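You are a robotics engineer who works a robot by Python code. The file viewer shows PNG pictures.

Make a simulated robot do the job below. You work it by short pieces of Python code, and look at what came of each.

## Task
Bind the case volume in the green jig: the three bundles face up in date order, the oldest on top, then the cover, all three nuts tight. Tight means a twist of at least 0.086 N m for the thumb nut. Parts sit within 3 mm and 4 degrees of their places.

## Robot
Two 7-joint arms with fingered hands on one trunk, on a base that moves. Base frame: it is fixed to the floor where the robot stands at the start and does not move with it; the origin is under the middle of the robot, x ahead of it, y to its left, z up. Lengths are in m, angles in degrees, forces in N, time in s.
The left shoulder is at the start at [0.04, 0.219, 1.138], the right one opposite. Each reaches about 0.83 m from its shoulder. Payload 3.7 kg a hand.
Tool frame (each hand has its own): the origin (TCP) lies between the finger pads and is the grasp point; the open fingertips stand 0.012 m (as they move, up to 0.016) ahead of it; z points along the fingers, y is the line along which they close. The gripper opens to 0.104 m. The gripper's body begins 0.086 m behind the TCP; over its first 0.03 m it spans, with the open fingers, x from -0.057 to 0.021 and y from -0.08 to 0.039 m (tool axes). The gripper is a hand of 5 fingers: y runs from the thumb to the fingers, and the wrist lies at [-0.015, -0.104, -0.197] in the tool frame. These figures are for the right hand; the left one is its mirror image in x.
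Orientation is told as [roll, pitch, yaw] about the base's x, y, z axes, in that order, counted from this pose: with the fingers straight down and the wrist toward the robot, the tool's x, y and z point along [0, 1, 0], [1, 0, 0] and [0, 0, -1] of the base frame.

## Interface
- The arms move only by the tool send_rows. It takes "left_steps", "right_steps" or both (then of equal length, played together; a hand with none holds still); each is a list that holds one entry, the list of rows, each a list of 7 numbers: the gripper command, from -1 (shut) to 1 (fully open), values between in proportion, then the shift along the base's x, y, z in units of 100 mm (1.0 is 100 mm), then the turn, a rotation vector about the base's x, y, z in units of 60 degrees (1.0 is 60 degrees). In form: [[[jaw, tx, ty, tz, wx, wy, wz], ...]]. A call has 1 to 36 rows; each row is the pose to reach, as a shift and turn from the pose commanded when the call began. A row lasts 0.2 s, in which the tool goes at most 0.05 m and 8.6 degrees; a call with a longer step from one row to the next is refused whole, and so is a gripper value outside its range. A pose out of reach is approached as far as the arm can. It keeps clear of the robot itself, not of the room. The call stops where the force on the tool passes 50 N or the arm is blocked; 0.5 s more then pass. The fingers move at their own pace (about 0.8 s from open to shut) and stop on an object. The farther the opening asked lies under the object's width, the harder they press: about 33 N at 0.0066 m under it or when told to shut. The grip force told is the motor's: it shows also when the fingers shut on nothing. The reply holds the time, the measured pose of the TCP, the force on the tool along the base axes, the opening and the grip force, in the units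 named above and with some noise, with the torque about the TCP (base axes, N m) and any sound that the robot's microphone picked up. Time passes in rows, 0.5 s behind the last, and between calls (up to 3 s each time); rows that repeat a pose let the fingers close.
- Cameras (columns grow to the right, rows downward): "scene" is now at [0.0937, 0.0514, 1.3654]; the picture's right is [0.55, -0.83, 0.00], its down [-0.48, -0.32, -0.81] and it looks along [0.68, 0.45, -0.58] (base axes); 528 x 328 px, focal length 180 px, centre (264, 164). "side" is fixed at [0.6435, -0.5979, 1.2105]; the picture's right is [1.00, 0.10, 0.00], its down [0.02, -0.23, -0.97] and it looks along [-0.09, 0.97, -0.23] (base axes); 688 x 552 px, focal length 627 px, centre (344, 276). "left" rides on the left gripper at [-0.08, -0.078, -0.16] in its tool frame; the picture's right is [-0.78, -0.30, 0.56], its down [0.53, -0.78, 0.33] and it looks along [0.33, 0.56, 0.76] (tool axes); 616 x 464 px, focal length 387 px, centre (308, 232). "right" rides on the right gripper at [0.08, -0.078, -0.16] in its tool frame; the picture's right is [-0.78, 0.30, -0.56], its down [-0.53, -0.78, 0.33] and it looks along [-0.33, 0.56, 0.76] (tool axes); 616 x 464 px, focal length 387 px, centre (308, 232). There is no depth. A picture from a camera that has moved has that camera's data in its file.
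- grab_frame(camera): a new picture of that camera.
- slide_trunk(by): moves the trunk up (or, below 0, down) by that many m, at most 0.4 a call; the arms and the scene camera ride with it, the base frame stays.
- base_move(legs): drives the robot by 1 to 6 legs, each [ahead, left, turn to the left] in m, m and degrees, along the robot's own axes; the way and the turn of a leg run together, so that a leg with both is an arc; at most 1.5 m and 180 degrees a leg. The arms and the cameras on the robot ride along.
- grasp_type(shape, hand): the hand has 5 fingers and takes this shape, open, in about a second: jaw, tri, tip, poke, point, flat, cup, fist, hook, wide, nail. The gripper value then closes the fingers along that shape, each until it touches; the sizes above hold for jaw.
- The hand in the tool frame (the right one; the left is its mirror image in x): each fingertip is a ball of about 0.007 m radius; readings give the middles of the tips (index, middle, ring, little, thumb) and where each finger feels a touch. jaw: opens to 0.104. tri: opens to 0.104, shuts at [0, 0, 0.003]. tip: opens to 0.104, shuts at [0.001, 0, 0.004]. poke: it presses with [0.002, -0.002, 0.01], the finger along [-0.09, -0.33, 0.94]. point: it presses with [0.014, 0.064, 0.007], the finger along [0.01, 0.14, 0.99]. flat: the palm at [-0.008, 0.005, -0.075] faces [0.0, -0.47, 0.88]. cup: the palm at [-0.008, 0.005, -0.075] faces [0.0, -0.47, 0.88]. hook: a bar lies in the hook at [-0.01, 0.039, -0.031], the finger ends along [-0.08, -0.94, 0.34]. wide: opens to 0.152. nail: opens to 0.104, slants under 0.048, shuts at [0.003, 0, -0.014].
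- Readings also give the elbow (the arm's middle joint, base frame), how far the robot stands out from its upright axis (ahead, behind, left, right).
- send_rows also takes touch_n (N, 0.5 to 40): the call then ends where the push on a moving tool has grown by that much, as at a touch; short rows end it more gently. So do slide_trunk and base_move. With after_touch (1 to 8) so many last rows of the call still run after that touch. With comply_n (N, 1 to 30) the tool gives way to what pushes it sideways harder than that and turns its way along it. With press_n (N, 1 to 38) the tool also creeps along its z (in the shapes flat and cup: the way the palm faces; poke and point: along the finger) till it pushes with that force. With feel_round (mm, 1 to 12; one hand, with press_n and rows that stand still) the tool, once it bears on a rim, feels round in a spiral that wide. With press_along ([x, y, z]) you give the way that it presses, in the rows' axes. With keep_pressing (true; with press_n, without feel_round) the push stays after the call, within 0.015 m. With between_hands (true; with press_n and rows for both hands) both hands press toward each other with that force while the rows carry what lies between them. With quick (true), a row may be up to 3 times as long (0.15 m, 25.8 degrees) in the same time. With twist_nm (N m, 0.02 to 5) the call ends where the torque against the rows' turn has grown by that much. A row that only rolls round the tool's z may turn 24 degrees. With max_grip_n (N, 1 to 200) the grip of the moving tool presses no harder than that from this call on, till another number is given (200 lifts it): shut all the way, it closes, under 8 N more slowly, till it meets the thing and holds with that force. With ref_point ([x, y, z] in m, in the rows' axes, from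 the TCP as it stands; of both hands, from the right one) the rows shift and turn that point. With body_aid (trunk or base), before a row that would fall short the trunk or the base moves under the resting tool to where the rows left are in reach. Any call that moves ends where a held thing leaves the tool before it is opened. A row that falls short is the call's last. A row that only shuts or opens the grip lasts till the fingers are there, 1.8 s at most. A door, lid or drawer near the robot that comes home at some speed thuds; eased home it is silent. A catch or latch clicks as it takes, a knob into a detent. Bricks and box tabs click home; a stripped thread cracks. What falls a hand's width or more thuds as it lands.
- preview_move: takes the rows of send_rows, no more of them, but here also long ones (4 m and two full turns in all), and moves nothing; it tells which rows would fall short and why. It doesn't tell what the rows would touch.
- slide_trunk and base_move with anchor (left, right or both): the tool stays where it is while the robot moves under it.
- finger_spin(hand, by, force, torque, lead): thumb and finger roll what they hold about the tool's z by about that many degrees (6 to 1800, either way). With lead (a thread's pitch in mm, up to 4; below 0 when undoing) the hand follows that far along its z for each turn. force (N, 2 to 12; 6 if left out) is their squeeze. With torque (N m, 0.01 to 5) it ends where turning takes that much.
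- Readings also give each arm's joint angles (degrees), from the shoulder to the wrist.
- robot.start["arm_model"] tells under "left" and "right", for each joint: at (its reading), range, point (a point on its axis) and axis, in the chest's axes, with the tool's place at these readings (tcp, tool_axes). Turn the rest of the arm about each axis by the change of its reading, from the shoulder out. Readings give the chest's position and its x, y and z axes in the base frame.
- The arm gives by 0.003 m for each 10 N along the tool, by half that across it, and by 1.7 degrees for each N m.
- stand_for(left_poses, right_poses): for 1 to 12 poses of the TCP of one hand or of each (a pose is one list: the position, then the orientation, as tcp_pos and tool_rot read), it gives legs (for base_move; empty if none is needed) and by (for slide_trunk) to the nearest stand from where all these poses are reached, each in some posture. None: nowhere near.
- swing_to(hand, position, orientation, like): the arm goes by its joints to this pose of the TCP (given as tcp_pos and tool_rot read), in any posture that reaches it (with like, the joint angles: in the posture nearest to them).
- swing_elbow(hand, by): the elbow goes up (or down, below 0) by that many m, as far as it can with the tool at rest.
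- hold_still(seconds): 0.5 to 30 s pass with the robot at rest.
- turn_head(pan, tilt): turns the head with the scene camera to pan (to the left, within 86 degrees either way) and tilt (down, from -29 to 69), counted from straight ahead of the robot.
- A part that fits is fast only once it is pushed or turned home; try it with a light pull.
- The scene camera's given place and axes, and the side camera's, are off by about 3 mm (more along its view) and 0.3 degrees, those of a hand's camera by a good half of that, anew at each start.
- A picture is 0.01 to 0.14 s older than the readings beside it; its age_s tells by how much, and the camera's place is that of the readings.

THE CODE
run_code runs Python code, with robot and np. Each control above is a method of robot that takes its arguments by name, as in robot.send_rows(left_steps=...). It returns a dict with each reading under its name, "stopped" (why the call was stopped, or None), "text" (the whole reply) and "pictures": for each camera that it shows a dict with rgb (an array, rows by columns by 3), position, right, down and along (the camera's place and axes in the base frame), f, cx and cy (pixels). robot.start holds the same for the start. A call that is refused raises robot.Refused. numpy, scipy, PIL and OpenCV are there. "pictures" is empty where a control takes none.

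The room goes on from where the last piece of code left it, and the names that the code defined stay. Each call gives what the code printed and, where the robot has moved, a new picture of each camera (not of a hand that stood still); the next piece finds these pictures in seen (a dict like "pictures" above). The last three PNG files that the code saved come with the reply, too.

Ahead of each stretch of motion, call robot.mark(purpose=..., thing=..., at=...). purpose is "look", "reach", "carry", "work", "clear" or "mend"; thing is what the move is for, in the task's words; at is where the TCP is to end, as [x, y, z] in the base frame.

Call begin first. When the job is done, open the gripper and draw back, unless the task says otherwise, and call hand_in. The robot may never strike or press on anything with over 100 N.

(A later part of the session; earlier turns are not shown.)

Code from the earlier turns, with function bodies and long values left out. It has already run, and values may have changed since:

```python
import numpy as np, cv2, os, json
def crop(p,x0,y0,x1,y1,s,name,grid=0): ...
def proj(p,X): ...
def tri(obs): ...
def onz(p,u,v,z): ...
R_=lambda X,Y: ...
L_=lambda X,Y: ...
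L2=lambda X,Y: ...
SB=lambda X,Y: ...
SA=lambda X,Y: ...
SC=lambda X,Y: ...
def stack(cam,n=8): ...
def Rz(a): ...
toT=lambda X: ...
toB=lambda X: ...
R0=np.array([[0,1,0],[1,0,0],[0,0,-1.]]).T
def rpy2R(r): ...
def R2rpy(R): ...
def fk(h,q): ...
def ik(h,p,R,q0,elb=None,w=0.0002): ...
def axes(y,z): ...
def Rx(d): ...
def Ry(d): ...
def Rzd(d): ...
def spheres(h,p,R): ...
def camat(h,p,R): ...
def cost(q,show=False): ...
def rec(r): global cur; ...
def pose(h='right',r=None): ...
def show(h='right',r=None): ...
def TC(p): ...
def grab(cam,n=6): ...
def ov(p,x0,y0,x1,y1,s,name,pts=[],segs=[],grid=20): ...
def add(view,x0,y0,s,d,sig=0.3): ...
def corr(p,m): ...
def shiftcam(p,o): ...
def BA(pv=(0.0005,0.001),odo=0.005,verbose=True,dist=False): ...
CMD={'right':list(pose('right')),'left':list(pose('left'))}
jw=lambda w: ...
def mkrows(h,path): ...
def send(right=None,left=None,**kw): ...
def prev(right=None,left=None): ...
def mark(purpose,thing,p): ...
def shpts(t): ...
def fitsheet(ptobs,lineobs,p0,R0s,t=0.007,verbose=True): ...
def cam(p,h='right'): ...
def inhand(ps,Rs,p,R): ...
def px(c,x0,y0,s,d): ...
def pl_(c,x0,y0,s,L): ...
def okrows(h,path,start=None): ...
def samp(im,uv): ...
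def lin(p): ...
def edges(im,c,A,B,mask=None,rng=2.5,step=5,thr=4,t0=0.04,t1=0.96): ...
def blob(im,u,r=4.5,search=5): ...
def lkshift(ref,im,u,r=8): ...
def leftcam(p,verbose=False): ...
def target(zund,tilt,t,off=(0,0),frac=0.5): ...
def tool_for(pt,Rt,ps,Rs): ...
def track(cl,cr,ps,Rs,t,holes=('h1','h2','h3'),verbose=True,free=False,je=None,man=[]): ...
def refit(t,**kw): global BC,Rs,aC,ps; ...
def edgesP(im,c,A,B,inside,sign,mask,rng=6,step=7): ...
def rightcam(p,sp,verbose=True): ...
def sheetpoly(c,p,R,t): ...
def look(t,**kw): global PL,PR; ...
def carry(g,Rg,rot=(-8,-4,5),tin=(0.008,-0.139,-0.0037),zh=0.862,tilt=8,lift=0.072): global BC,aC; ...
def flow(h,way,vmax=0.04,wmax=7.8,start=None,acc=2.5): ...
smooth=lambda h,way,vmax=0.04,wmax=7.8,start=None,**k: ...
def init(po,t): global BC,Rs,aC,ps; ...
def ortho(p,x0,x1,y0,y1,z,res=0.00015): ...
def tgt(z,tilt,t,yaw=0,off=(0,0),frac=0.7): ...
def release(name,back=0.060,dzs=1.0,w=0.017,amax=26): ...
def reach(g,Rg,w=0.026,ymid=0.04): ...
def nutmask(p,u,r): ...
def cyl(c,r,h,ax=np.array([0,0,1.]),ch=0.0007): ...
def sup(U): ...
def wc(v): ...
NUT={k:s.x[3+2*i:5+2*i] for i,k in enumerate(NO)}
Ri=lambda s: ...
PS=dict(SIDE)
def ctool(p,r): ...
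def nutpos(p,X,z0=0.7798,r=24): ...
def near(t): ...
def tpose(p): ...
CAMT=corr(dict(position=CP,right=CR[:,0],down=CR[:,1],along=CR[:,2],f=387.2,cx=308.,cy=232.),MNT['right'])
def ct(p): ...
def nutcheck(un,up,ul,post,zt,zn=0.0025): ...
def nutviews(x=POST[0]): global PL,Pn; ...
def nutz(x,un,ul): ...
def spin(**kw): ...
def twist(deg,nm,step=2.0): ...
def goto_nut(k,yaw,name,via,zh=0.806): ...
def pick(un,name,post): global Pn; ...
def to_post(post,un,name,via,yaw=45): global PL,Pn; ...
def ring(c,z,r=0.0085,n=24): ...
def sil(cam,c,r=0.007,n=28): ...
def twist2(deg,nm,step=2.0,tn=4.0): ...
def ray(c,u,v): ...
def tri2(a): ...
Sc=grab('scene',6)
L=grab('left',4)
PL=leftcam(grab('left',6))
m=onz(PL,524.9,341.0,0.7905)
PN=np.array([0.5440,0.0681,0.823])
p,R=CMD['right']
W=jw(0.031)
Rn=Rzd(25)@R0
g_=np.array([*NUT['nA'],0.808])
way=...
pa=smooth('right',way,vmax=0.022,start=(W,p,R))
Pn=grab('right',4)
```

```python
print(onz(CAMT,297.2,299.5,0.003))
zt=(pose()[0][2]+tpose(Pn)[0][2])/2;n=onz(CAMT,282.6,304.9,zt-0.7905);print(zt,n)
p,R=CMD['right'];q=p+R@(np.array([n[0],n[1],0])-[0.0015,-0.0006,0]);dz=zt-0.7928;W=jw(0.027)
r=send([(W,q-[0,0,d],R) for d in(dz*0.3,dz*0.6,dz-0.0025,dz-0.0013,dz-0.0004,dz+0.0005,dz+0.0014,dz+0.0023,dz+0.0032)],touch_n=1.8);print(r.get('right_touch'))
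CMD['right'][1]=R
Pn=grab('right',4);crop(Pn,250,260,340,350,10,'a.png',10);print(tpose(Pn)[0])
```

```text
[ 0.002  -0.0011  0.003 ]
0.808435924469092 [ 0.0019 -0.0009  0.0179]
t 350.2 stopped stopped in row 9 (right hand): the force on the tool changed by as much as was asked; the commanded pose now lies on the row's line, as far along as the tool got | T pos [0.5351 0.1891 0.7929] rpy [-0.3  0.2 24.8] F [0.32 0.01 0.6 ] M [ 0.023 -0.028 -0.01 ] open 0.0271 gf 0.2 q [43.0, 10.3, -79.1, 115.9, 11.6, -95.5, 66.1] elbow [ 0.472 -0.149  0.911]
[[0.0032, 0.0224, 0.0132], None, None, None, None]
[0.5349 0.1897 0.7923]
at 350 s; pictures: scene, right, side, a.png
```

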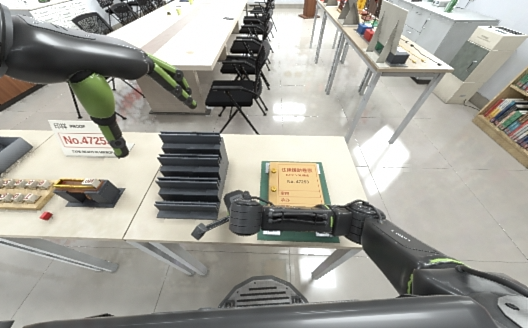

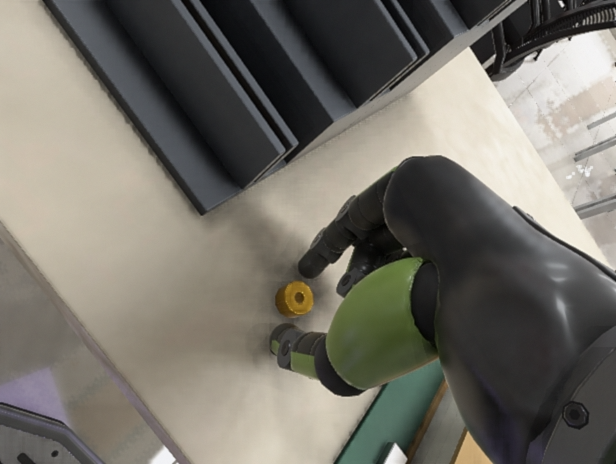

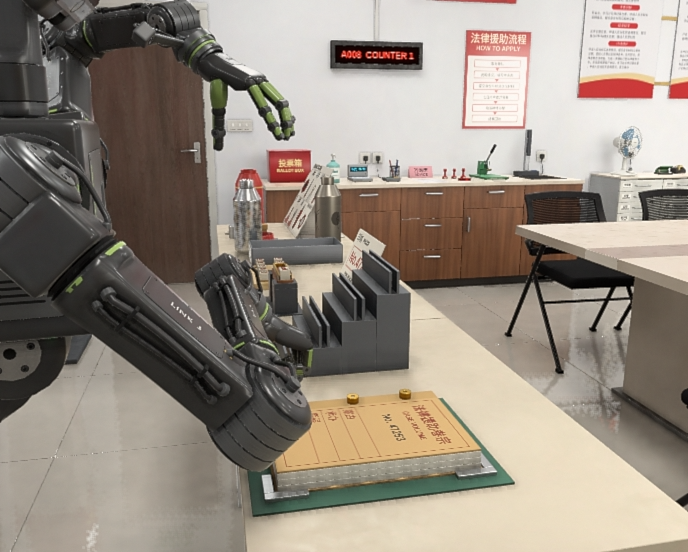

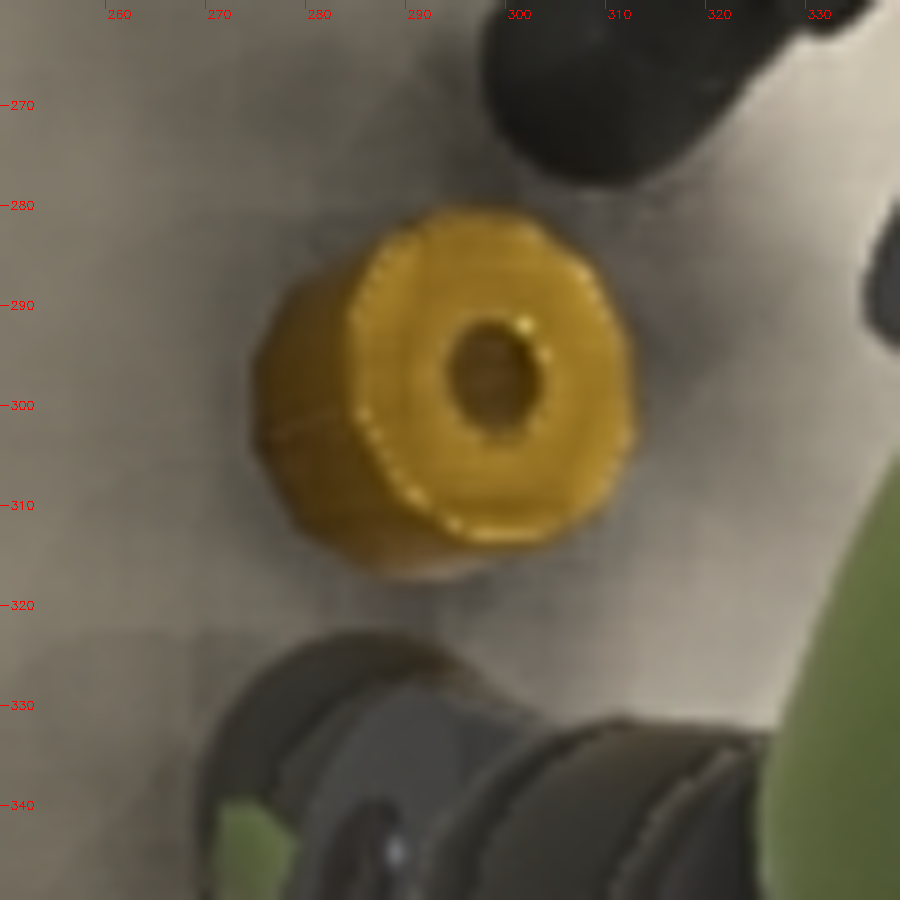

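```python
print(onz(CAMT,299.0,297.0,0.0022))
p,R=CMD['right']
r=send([(-1,p,R)]*3,max_grip_n=7);print(r['right_fingertips'],r.get('right_touch'))
Pn=grab('right',4);crop(Pn,250,260,340,350,10,'a.png',10)
```

```text
[0.0019 0.0003 0.0022]
t 351.9 stopped None | T pos [0.5351 0.189  0.7923] rpy [-0.3  0.2 24.8] F [ 0.38 -0.12  1.2 ] M [ 0.017 -0.047 -0.04 ] open 0.0123 gf 7.3 q [43.0, 10.3, -79.0, 115.8, 11.6, -95.5, 66.0] elbow [ 0.472 -0.149  0.911]
[[0.0015, 0.0123, 0.0045], [-0.0081, -0.004, -0.0553], [-0.0247, -0.0084, -0.0627], [-0.0359, -0.0084, -0.0683], [0.0002, -0.0154, 0.0031]] [[0.0021, 0.0081, 0.0052], None, None, None, [-0.0009, -0.0096, 0.003]]
at 352 s; pictures: scene, right, side, a.png
```

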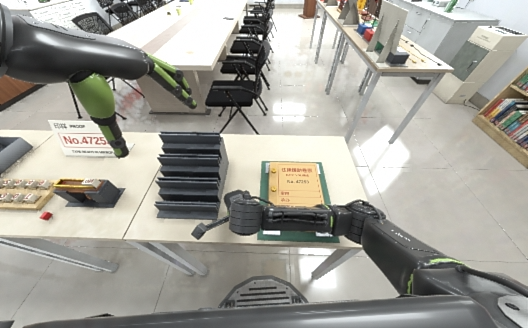

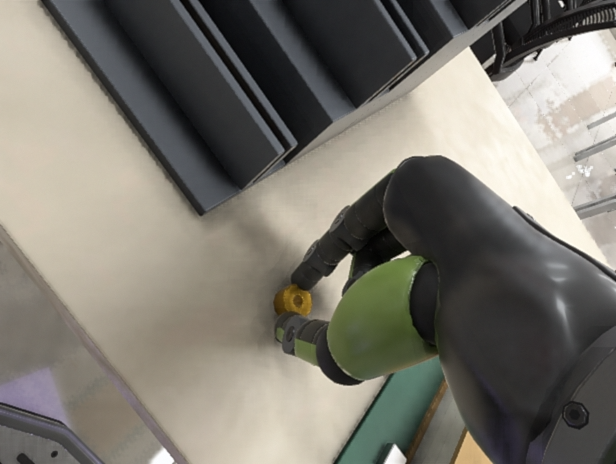

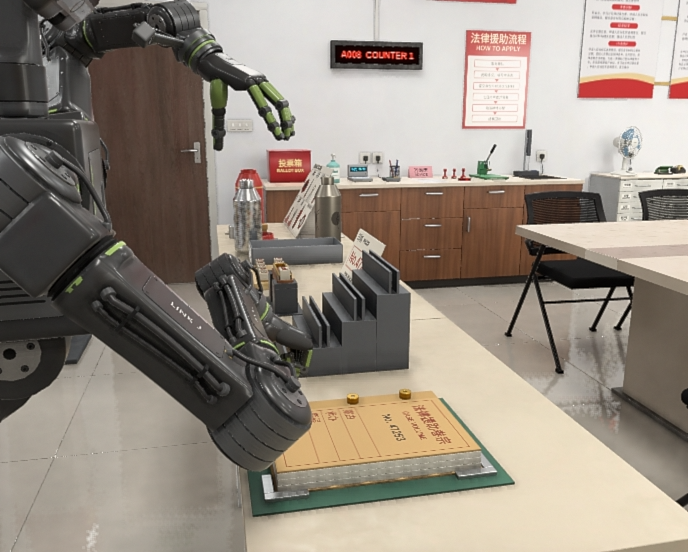

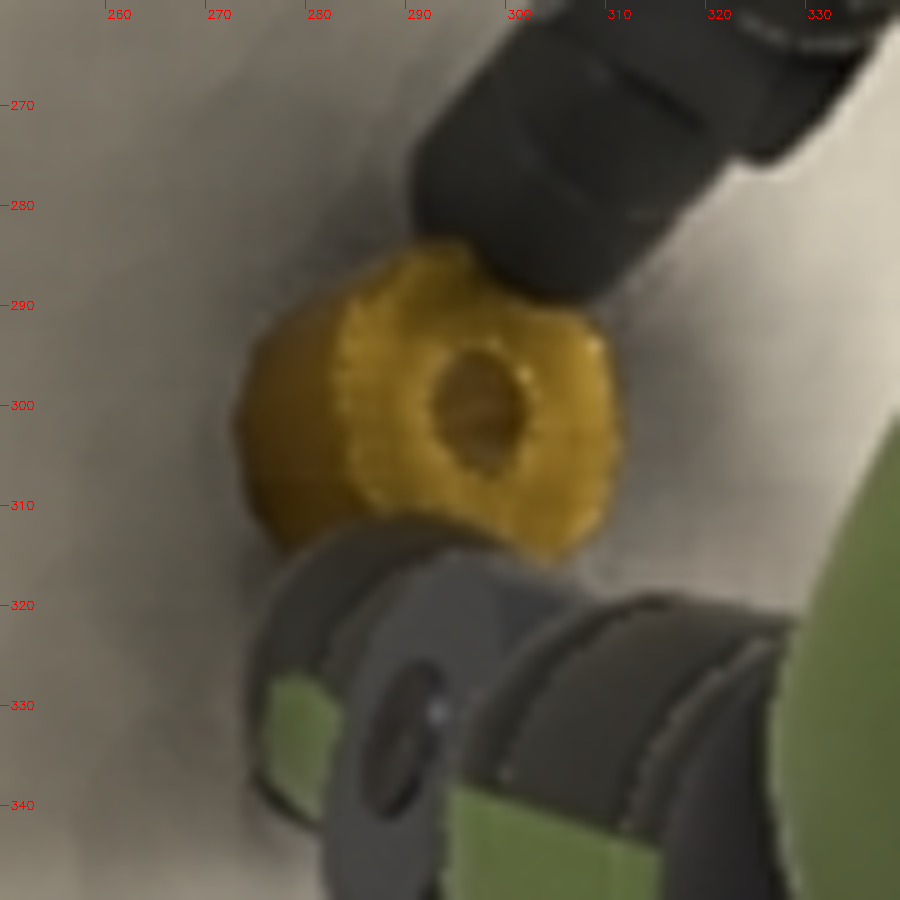

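```python
PN=np.array([0.5428,0.0693,0.823])
p,R=CMD['right'];n=onz(CAMT,297.5,300.7,0.0022);print(n);Rp=Rzd(45)@R0
hv=np.array([PN[0],PN[1],0.845])-Rp@[n[0],n[1],0]
way=[(-1,p+[0,-0.003,0.035],R),(-1,np.array([0.538,0.15,0.856]),Rzd(32)@R0),(-1,np.array([0.5425,0.09,0.860]),Rzd(43)@R0),(-1,hv+[0,0.001,0.008],Rp),(-1,hv,Rp)]
s=(-1,p+[0,0,0.012],R);pa=[(-1,p+[0,0,0.005],R),s]+smooth('right',way,vmax=0.022,start=s)
print(np.array([x[1] for x in pa]).round(4));prev(pa);mark('carry','third thumb nut onto the near post',hv-[0,0,0.016]);r=send(pa);print(r['right_fingertips'],r.get('right_touch'))
Pn=grab('right',4);crop(Pn,240,260,330,350,10,'a.png',10);print(tpose(Pn)[0])
PL=leftcam(grab('left',6));u=proj(PL,PN+[0,0,0.008]).astype(int);print(u-25);crop(PL,u[0]-25,u[1]-25,u[0]+25,u[1]+25,16,'b.png',10)
PS['rgb']=grab('side',6)['rgb'];u=proj(PS,PN+[0,0,0.01]).astype(int);print(u-25)
ov(PS,u[0]-25,u[1]-25,u[0]+25,u[1]+25,16,'c.png',[PN+[0,0,z] for z in(-0.01,0,0.02)],grid=10)
```

```text
[ 0.002  -0.0019  0.0022]
[[0.5351 0.1891 0.7979]
 [0.5351 0.1891 0.8049]
 [0.5351 0.189  0.8092]
 [0.5351 0.1874 0.8222]
 [0.5356 0.1783 0.8401]
 [0.5371 0.1609 0.8525]
 [0.5387 0.1403 0.8572]
 [0.5401 0.1192 0.859 ]
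 [0.5417 0.0979 0.8599]
 [0.5444 0.0778 0.8578]
 [0.5456 0.0695 0.8493]
 [0.5456 0.0692 0.845 ]]
every row is in reach
right fingertips at the last pose, as now bent (base frame): [[0.505, 0.24, 0.84], [0.505, 0.222, 0.899], [0.518, 0.21, 0.907], [0.528, 0.205, 0.912], [0.493, 0.215, 0.841]]
t 354.9 stopped None | T pos [0.5457 0.0678 0.8436] rpy [-0.2  0.2 45.2] F [ 0.11  1.01 -0.7 ] M [-0.017  0.047  0.02 ] open 0.0116 gf 6.9 q [44.6, 38.4, -65.7, 134.3, 35.2, -80.3, 41.1] elbow [ 0.457 -0.299  0.96 ]
[[0.0015, 0.0123, 0.0045], [-0.0076, -0.0035, -0.0589], [-0.025, -0.0047, -0.0661], [-0.0372, -0.0056, -0.071], [0.0002, -0.0154, 0.0031]] [[0.0005, 0.0084, 0.0042], None, None, None, [-0.0005, -0.0091, 0.0031]]
[0.5461 0.0689 0.8441]
[525 216]
[272 369]
at 355 s; pictures: scene, right, side, a.png, b.png, c.png
```

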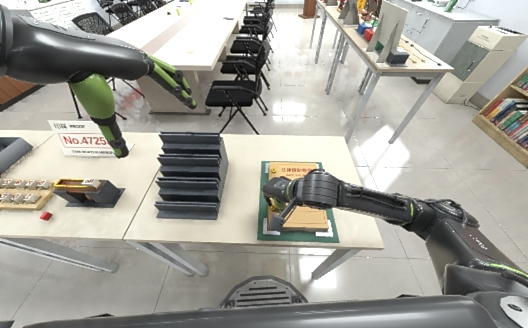

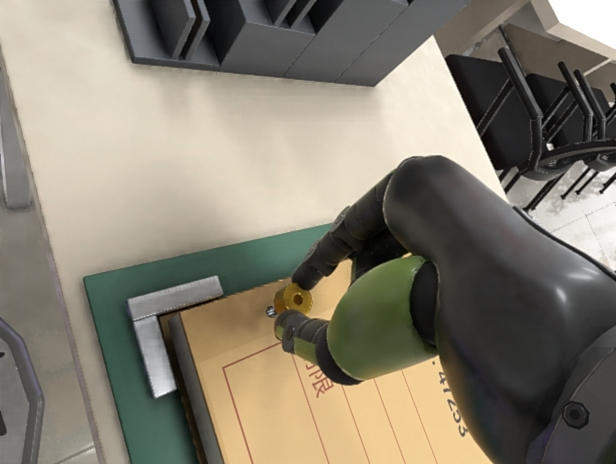

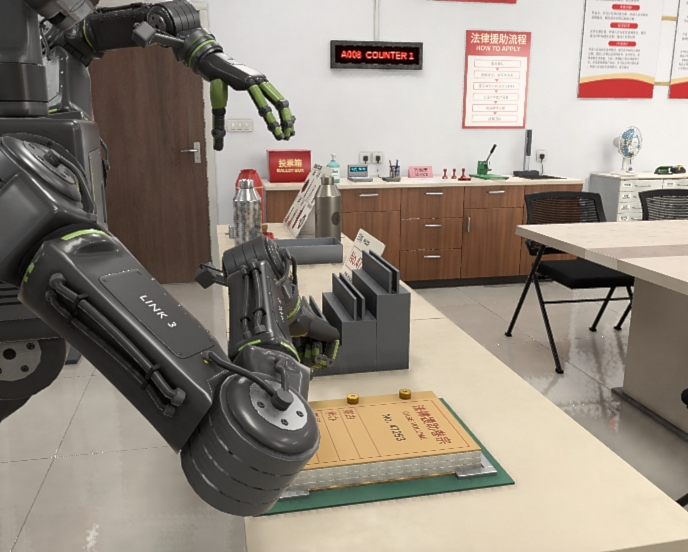

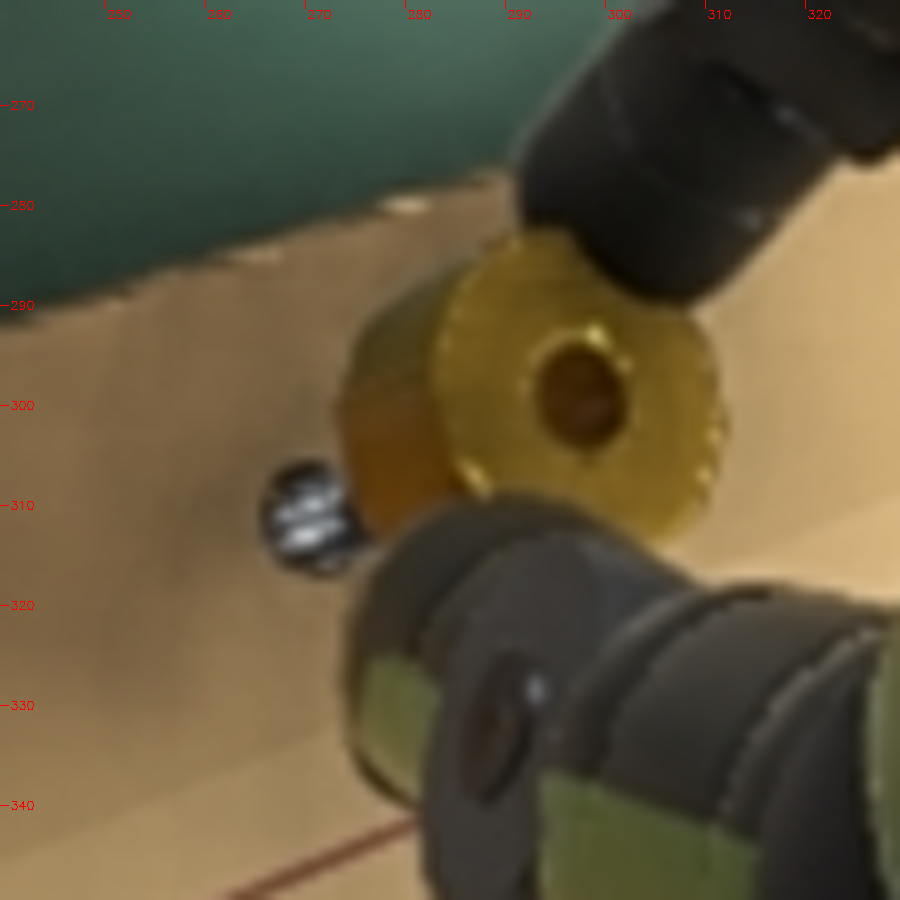

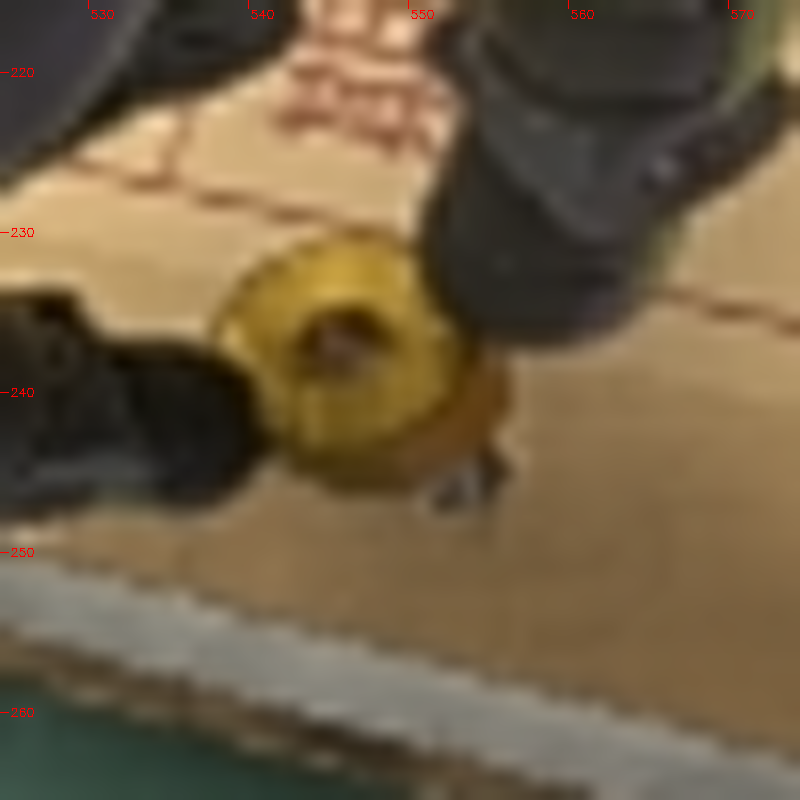

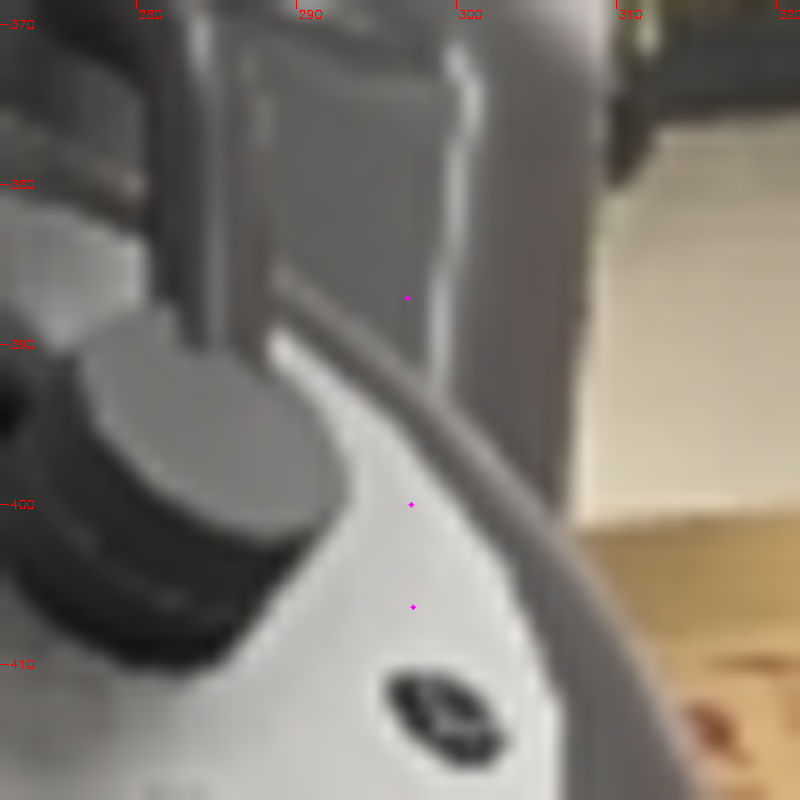

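```python
zt=0.8439
R=pose()[1]
n=onz(CAMT,297.6,299.1,0.0025);q=onz(CAMT,271.0,311.1,zt-0.8127);print(n,q,R@(n-q)*1000)
m=onz(PL,545.7,237.2,zt-0.0025);b=onz(PL,553.3,244.9,0.8127);print(m,b,(m-b)*1000)
print(CMD['right'][0],pose()[0],tpose(Pn)[0])
```

```text
[ 0.0021 -0.001   0.0025] [ 0.0013 -0.0017  0.0312] [-0.0813  1.2355 28.6942]
[0.5454 0.069  0.8414] [0.5444 0.0666 0.8127] [ 1.0069  2.3752 28.7   ]
[0.5456 0.0692 0.845 ] [0.5457 0.0678 0.8436] [0.5461 0.0689 0.8441]
at 355 s; pictures: none, as the robot has not moved
```

```python
p,R=CMD['right'];q=p+[-0.0002,-0.0018,0]
r=send([(-1,np.array([q[0],q[1],z]),R) for z in(0.8425,0.8402,0.8395)])
Pn=grab('right',4);crop(Pn,240,260,330,350,10,'a.png',10);print(tpose(Pn)[0])
PL=leftcam(grab('left',6));crop(PL,525,216,575,266,16,'b.png',10)
```

```text
t 356.6 stopped None | T pos [0.5453 0.0674 0.838 ] rpy [-0.1  0.3 45. ] F [0.21 0.35 0.9 ] M [ 0.015  0.016 -0.02 ] open 0.0116 gf 6.8 q [43.8, 38.7, -66.1, 134.0, 34.2, -79.5, 41.0] elbow [ 0.456 -0.301  0.958]
[0.5466 0.0678 0.8389]
at 357 s; pictures: scene, right, side, a.png, b.png
```

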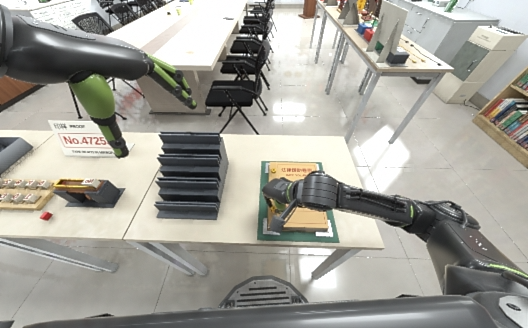

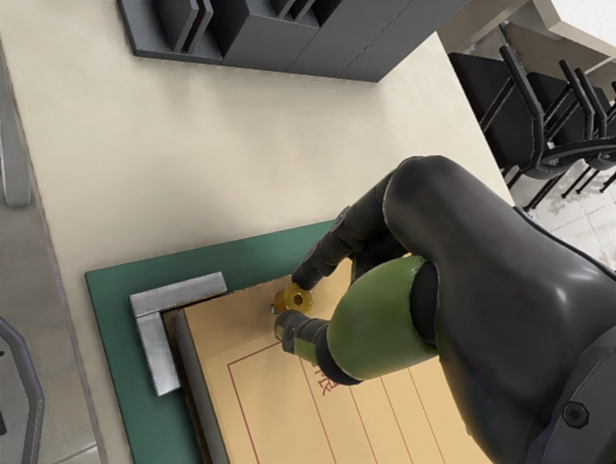

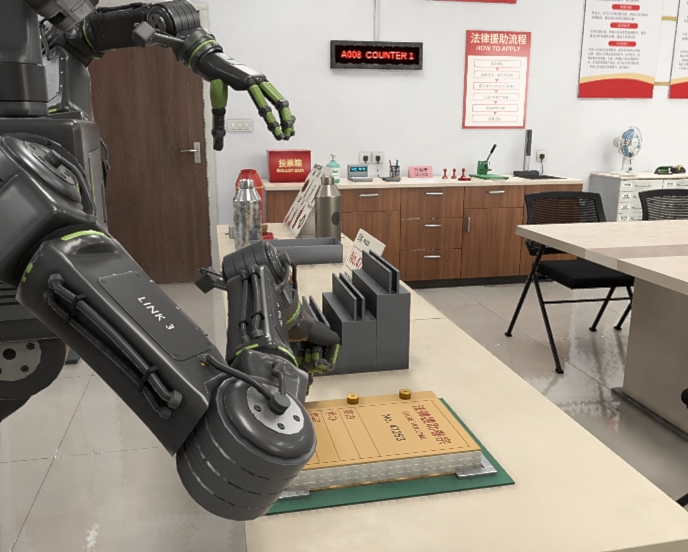

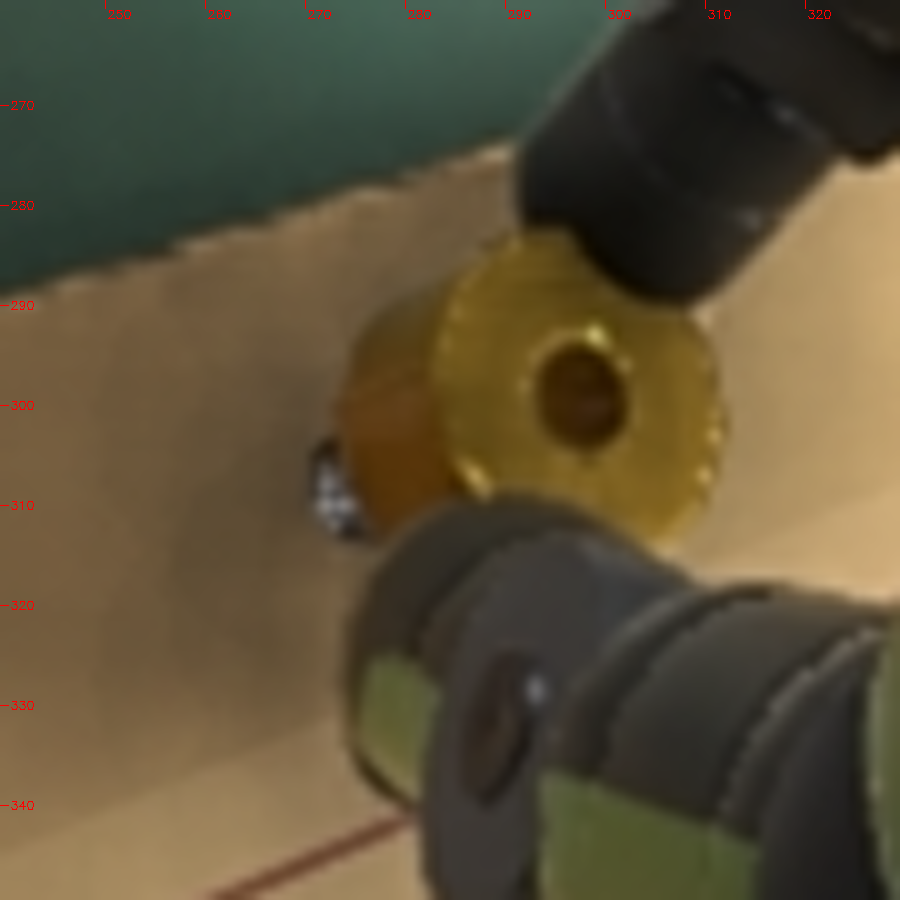

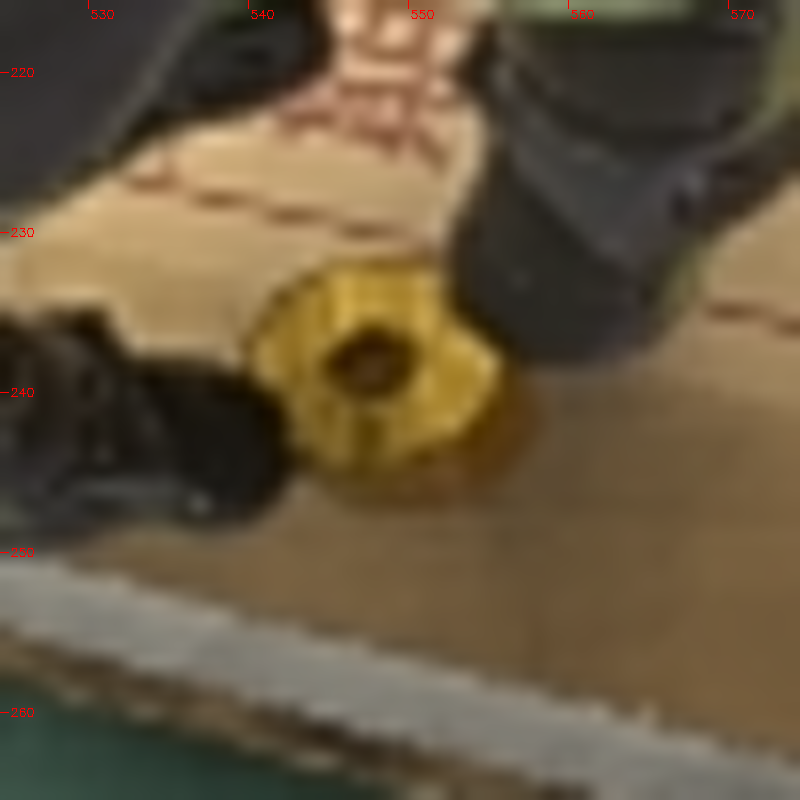

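```python
zt=0.8386
R=pose()[1]
n=onz(CAMT,297.6,299.1,0.0025);q=onz(CAMT,275.7,308.0,zt-0.8127);print(n,q,R@(n-q)*1000)
m=onz(PL,547.7,238.3,zt-0.0025);print(m,b,(m-b)*1000)
```

```text
[ 0.0021 -0.001   0.0025] [ 0.0016 -0.001   0.0259] [-0.3444  0.4967 23.3988]
[0.5447 0.068  0.8361] [0.5444 0.0666 0.8127] [ 0.3279  1.3656 23.4   ]
at 357 s; pictures: none, as the robot has not moved
```

```python
p,R=CMD['right'];off=p[2]-0.8386
q=p+[0.0001,-0.0007,0]
zs=[0.8372,0.836,0.8347,0.8334,0.832,0.8307,0.8296,0.8286,0.8277]
r=send([(-1,np.array([q[0],q[1],z+off]),R) for z in zs],touch_n=2.0);print(r.get('right_touch'),r['right_fingertips'])
Pn=grab('right',4);crop(Pn,250,260,340,350,10,'a.png',10);print(tpose(Pn)[0])
PL=leftcam(grab('left',6));crop(PL,525,216,575,266,16,'b.png',10)
```

```text
t 359.1 stopped stopped in row 9 (right hand): the force on the tool changed by as much as was asked; the commanded pose now lies on the row's line, as far along as the tool got | T pos [0.5449 0.0671 0.8298] rpy [-0.2  0.3 45.2] F [0.76 0.08 0.7 ] M [ 0.019 -0.006 -0.01 ] open 0.0127 gf 7.1 q [42.7, 39.0, -66.6, 133.3, 33.0, -78.1, 40.6] elbow [ 0.45  -0.301  0.955]
[[0.0005, 0.0074, 0.0038], None, None, None, [0.0002, -0.0102, 0.0022]] [[0.0015, 0.0123, 0.0045], [-0.0076, -0.0035, -0.0589], [-0.025, -0.0047, -0.0661], [-0.0372, -0.0056, -0.071], [0.001, -0.0159, 0.0017]]
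[0.546  0.0684 0.8284]
at 359 s; pictures: scene, right, side, a.png, b.png
```

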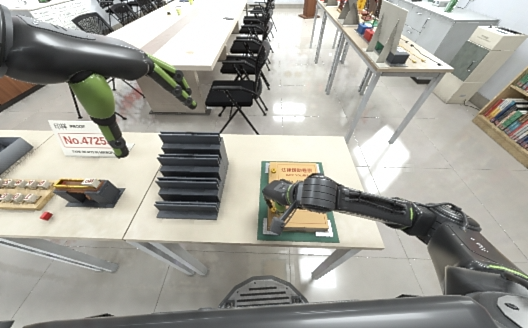

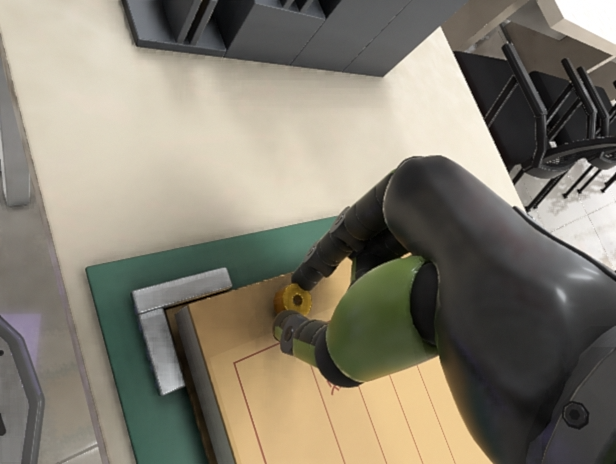

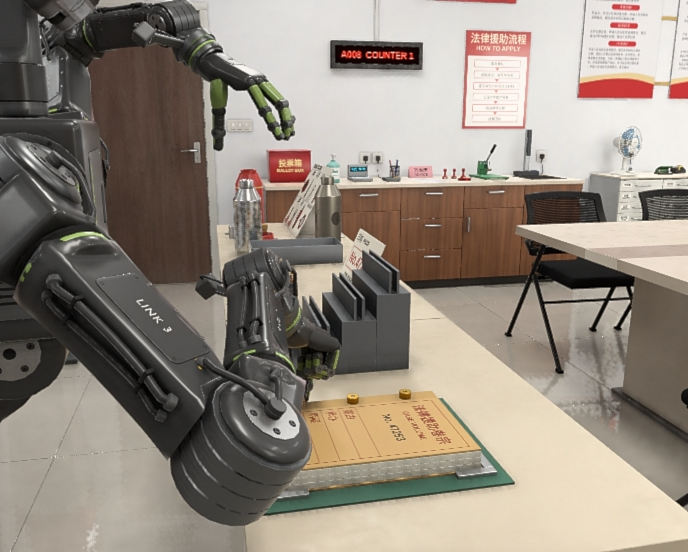

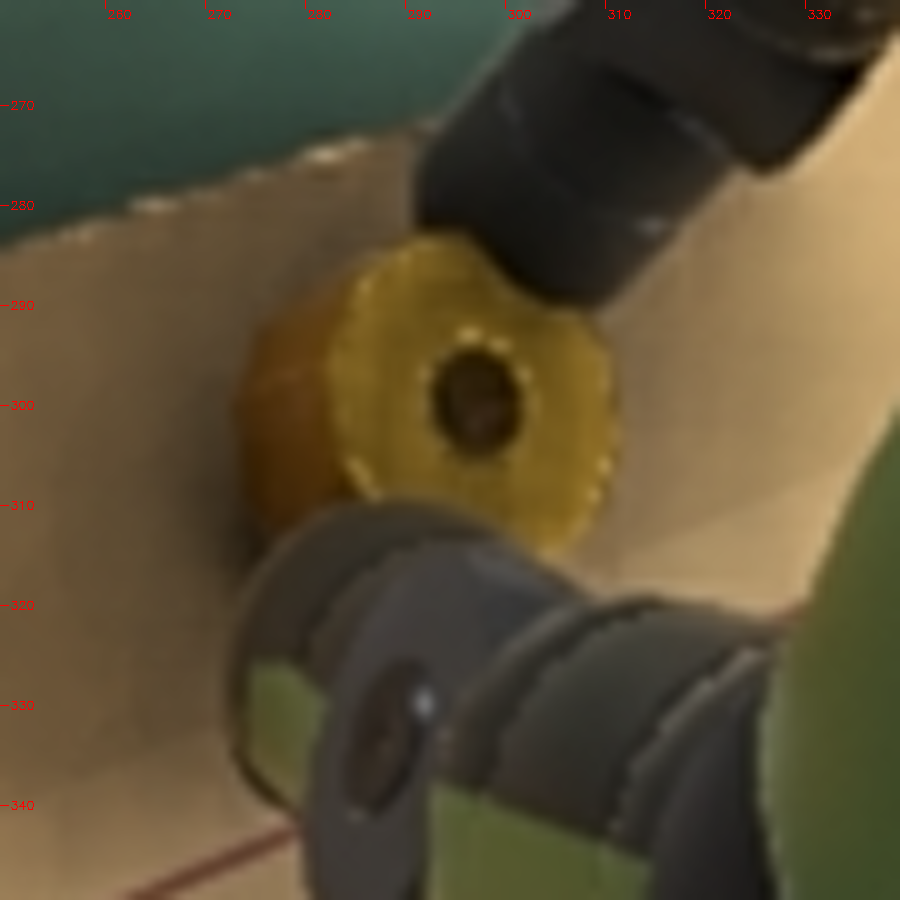

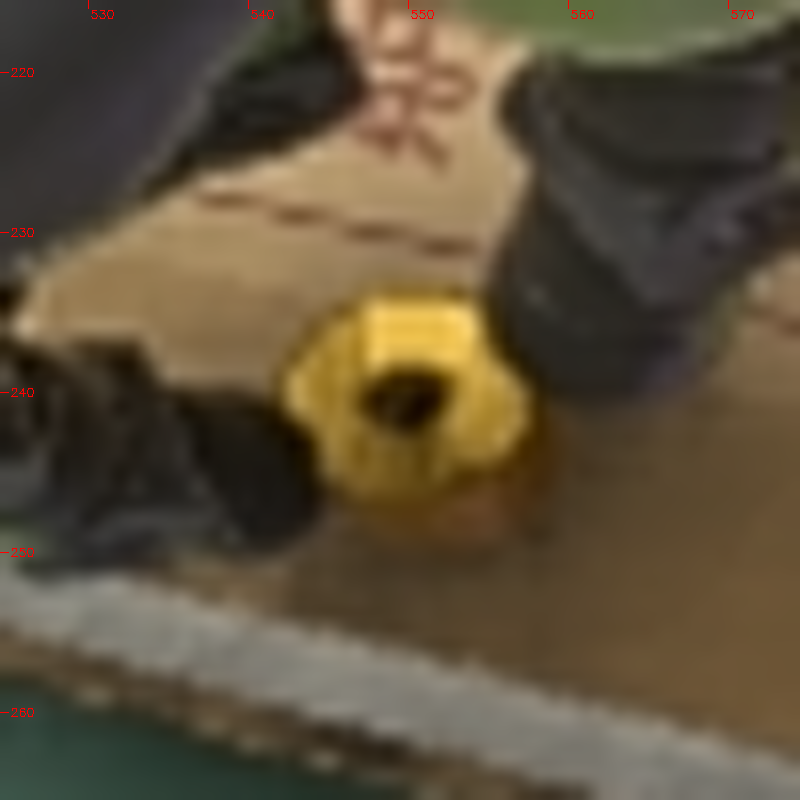

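```python
mark('work','third thumb nut: run it down the near post',pose()[0]-[0,0,0.0026])
r=spin(by=990,force=7,lead=0.9)
print(r['right_fingertips'],r.get('right_touch'))
Pn=grab('right',4);crop(Pn,250,260,340,350,10,'a.png',10);print(tpose(Pn)[0])
PL=leftcam(grab('left',6));crop(PL,525,216,575,266,16,'b.png',10)
```

```text
t 402.9 stopped None | T pos [0.5457 0.0669 0.8267] rpy [-0.2  0.2 45.1] F [-0.45  0.56 -0.1 ] M [-0.006 -0.019  0.01 ] open 0.02 gf 0.0 q [42.5, 38.9, -66.8, 133.1, 32.6, -77.9, 40.6] elbow [ 0.448 -0.302  0.954]
right_opening: 0.02
right_gripper_force: 0.0
right_shape: tip
right_fingertips: [[0.0062, 0.0158, 0.0037], [-0.0088, -0.0033, -0.0505], [-0.0252, -0.0048, -0.0599], [-0.0369, -0.0059, -0.0668], [-0.0045, -0.0186, 0.0024]]

head pan, tilt: [-3.1, 50.0]
fingers rolled: 998.0
strokes: 22
[[0.0062, 0.0158, 0.0037], [-0.0088, -0.0033, -0.0505], [-0.0252, -0.0048, -0.0599], [-0.0369, -0.0059, -0.0668], [-0.0045, -0.0186, 0.0024]] None
[0.5462 0.0673 0.8265]
at 403 s; pictures: scene, right, side, a.png, b.png
```

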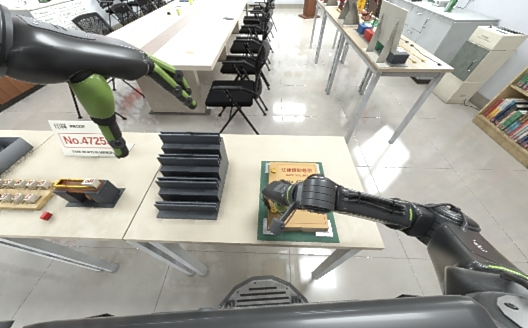

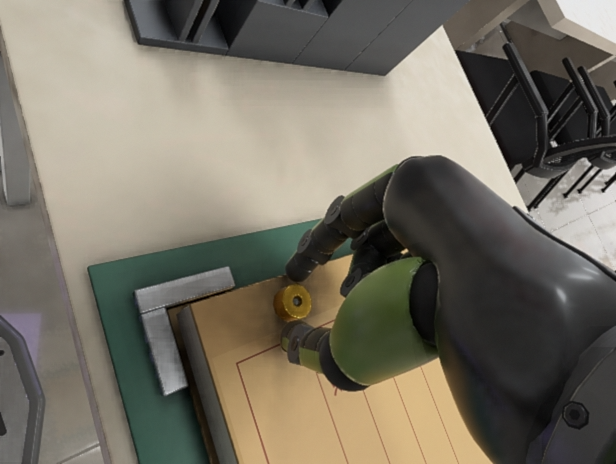

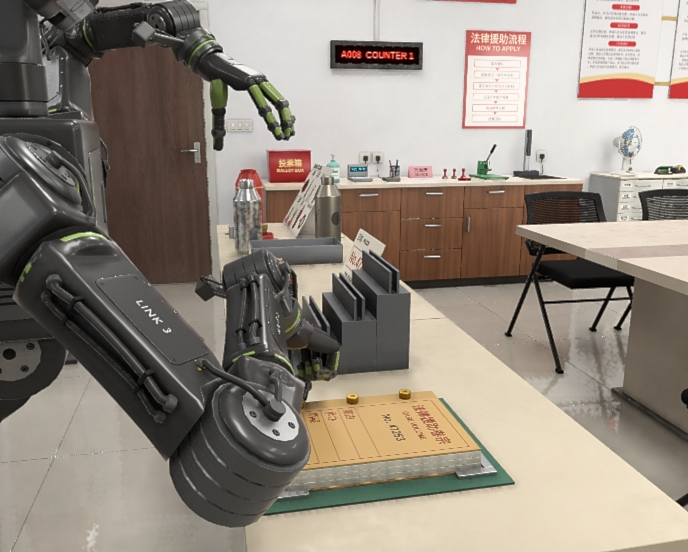

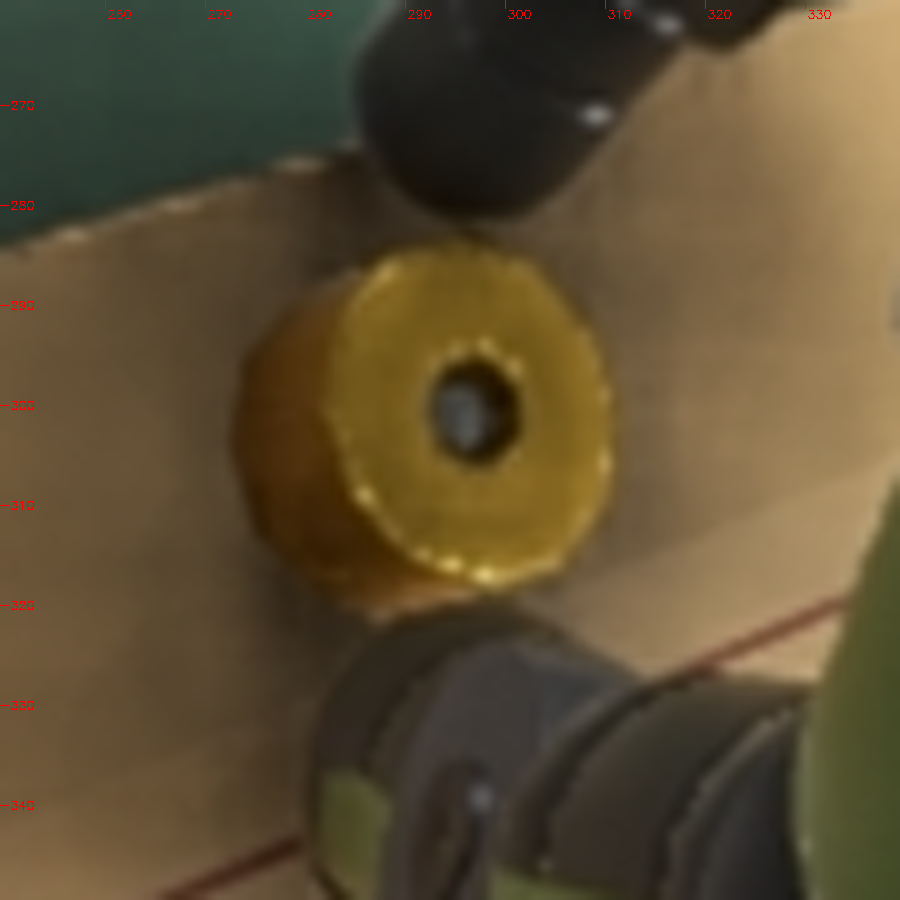

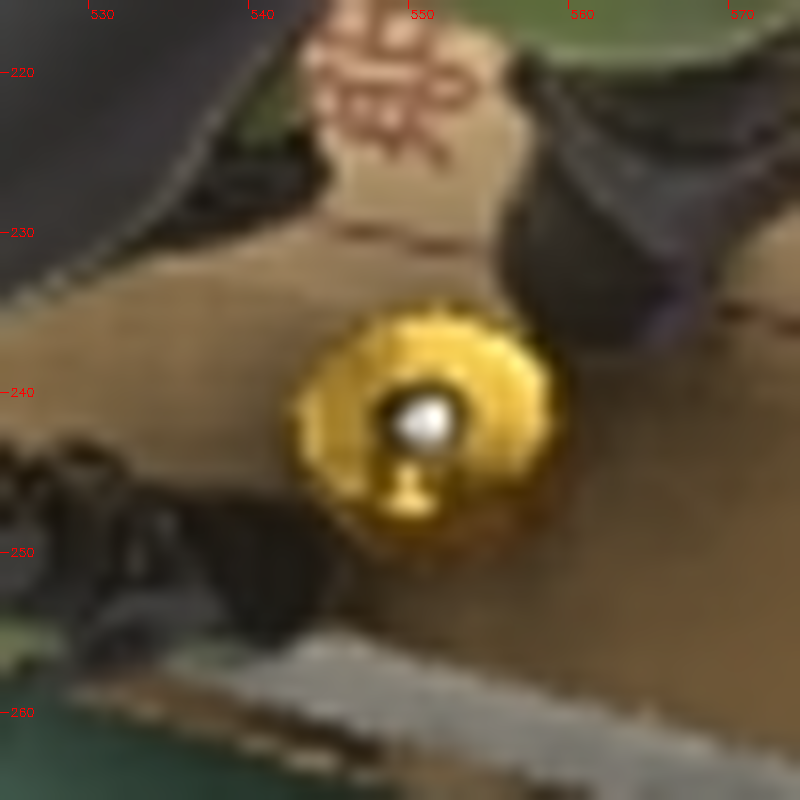

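```python
r=spin(by=450,force=7,torque=0.05,lead=0.3)
print(r['right_fingertips'],r.get('right_touch'))
Pn=grab('right',4);crop(Pn,250,260,340,350,10,'a.png',10);print(tpose(Pn)[0])
PL=leftcam(grab('left',6));crop(PL,525,216,575,266,16,'b.png',10)
```

```text
t 416.1 stopped the twist at the wrist rose to the torque asked for | T pos [0.5457 0.0669 0.8267] rpy [-0.1  0.3 45.2] F [0.03 0.1  0.5 ] M [ 0.013 -0.025 -0.03 ] open 0.0205 gf 0.0 q [42.5, 38.9, -66.8, 133.1, 32.6, -77.9, 40.6] elbow [ 0.448 -0.302  0.954]
right_opening: 0.0205
right_gripper_force: 0.0
right_shape: tip
right_fingertips: [[0.0005, 0.0168, 0.0045], [-0.0091, -0.0033, -0.0523], [-0.0252, -0.0061, -0.0581], [-0.0354, -0.0068, -0.064], [-0.0004, -0.019, 0.003]]

head pan, tilt: [-3.1, 50.0]
fingers rolled: 228.0
strokes: 5
stopped: the twist at the wrist rose to the torque asked for
[[0.0005, 0.0168, 0.0045], [-0.0091, -0.0033, -0.0523], [-0.0252, -0.0061, -0.0581], [-0.0354, -0.0068, -0.064], [-0.0004, -0.019, 0.003]] None
[0.5461 0.0673 0.8265]
at 416 s; pictures: scene, side, a.png, b.png
```

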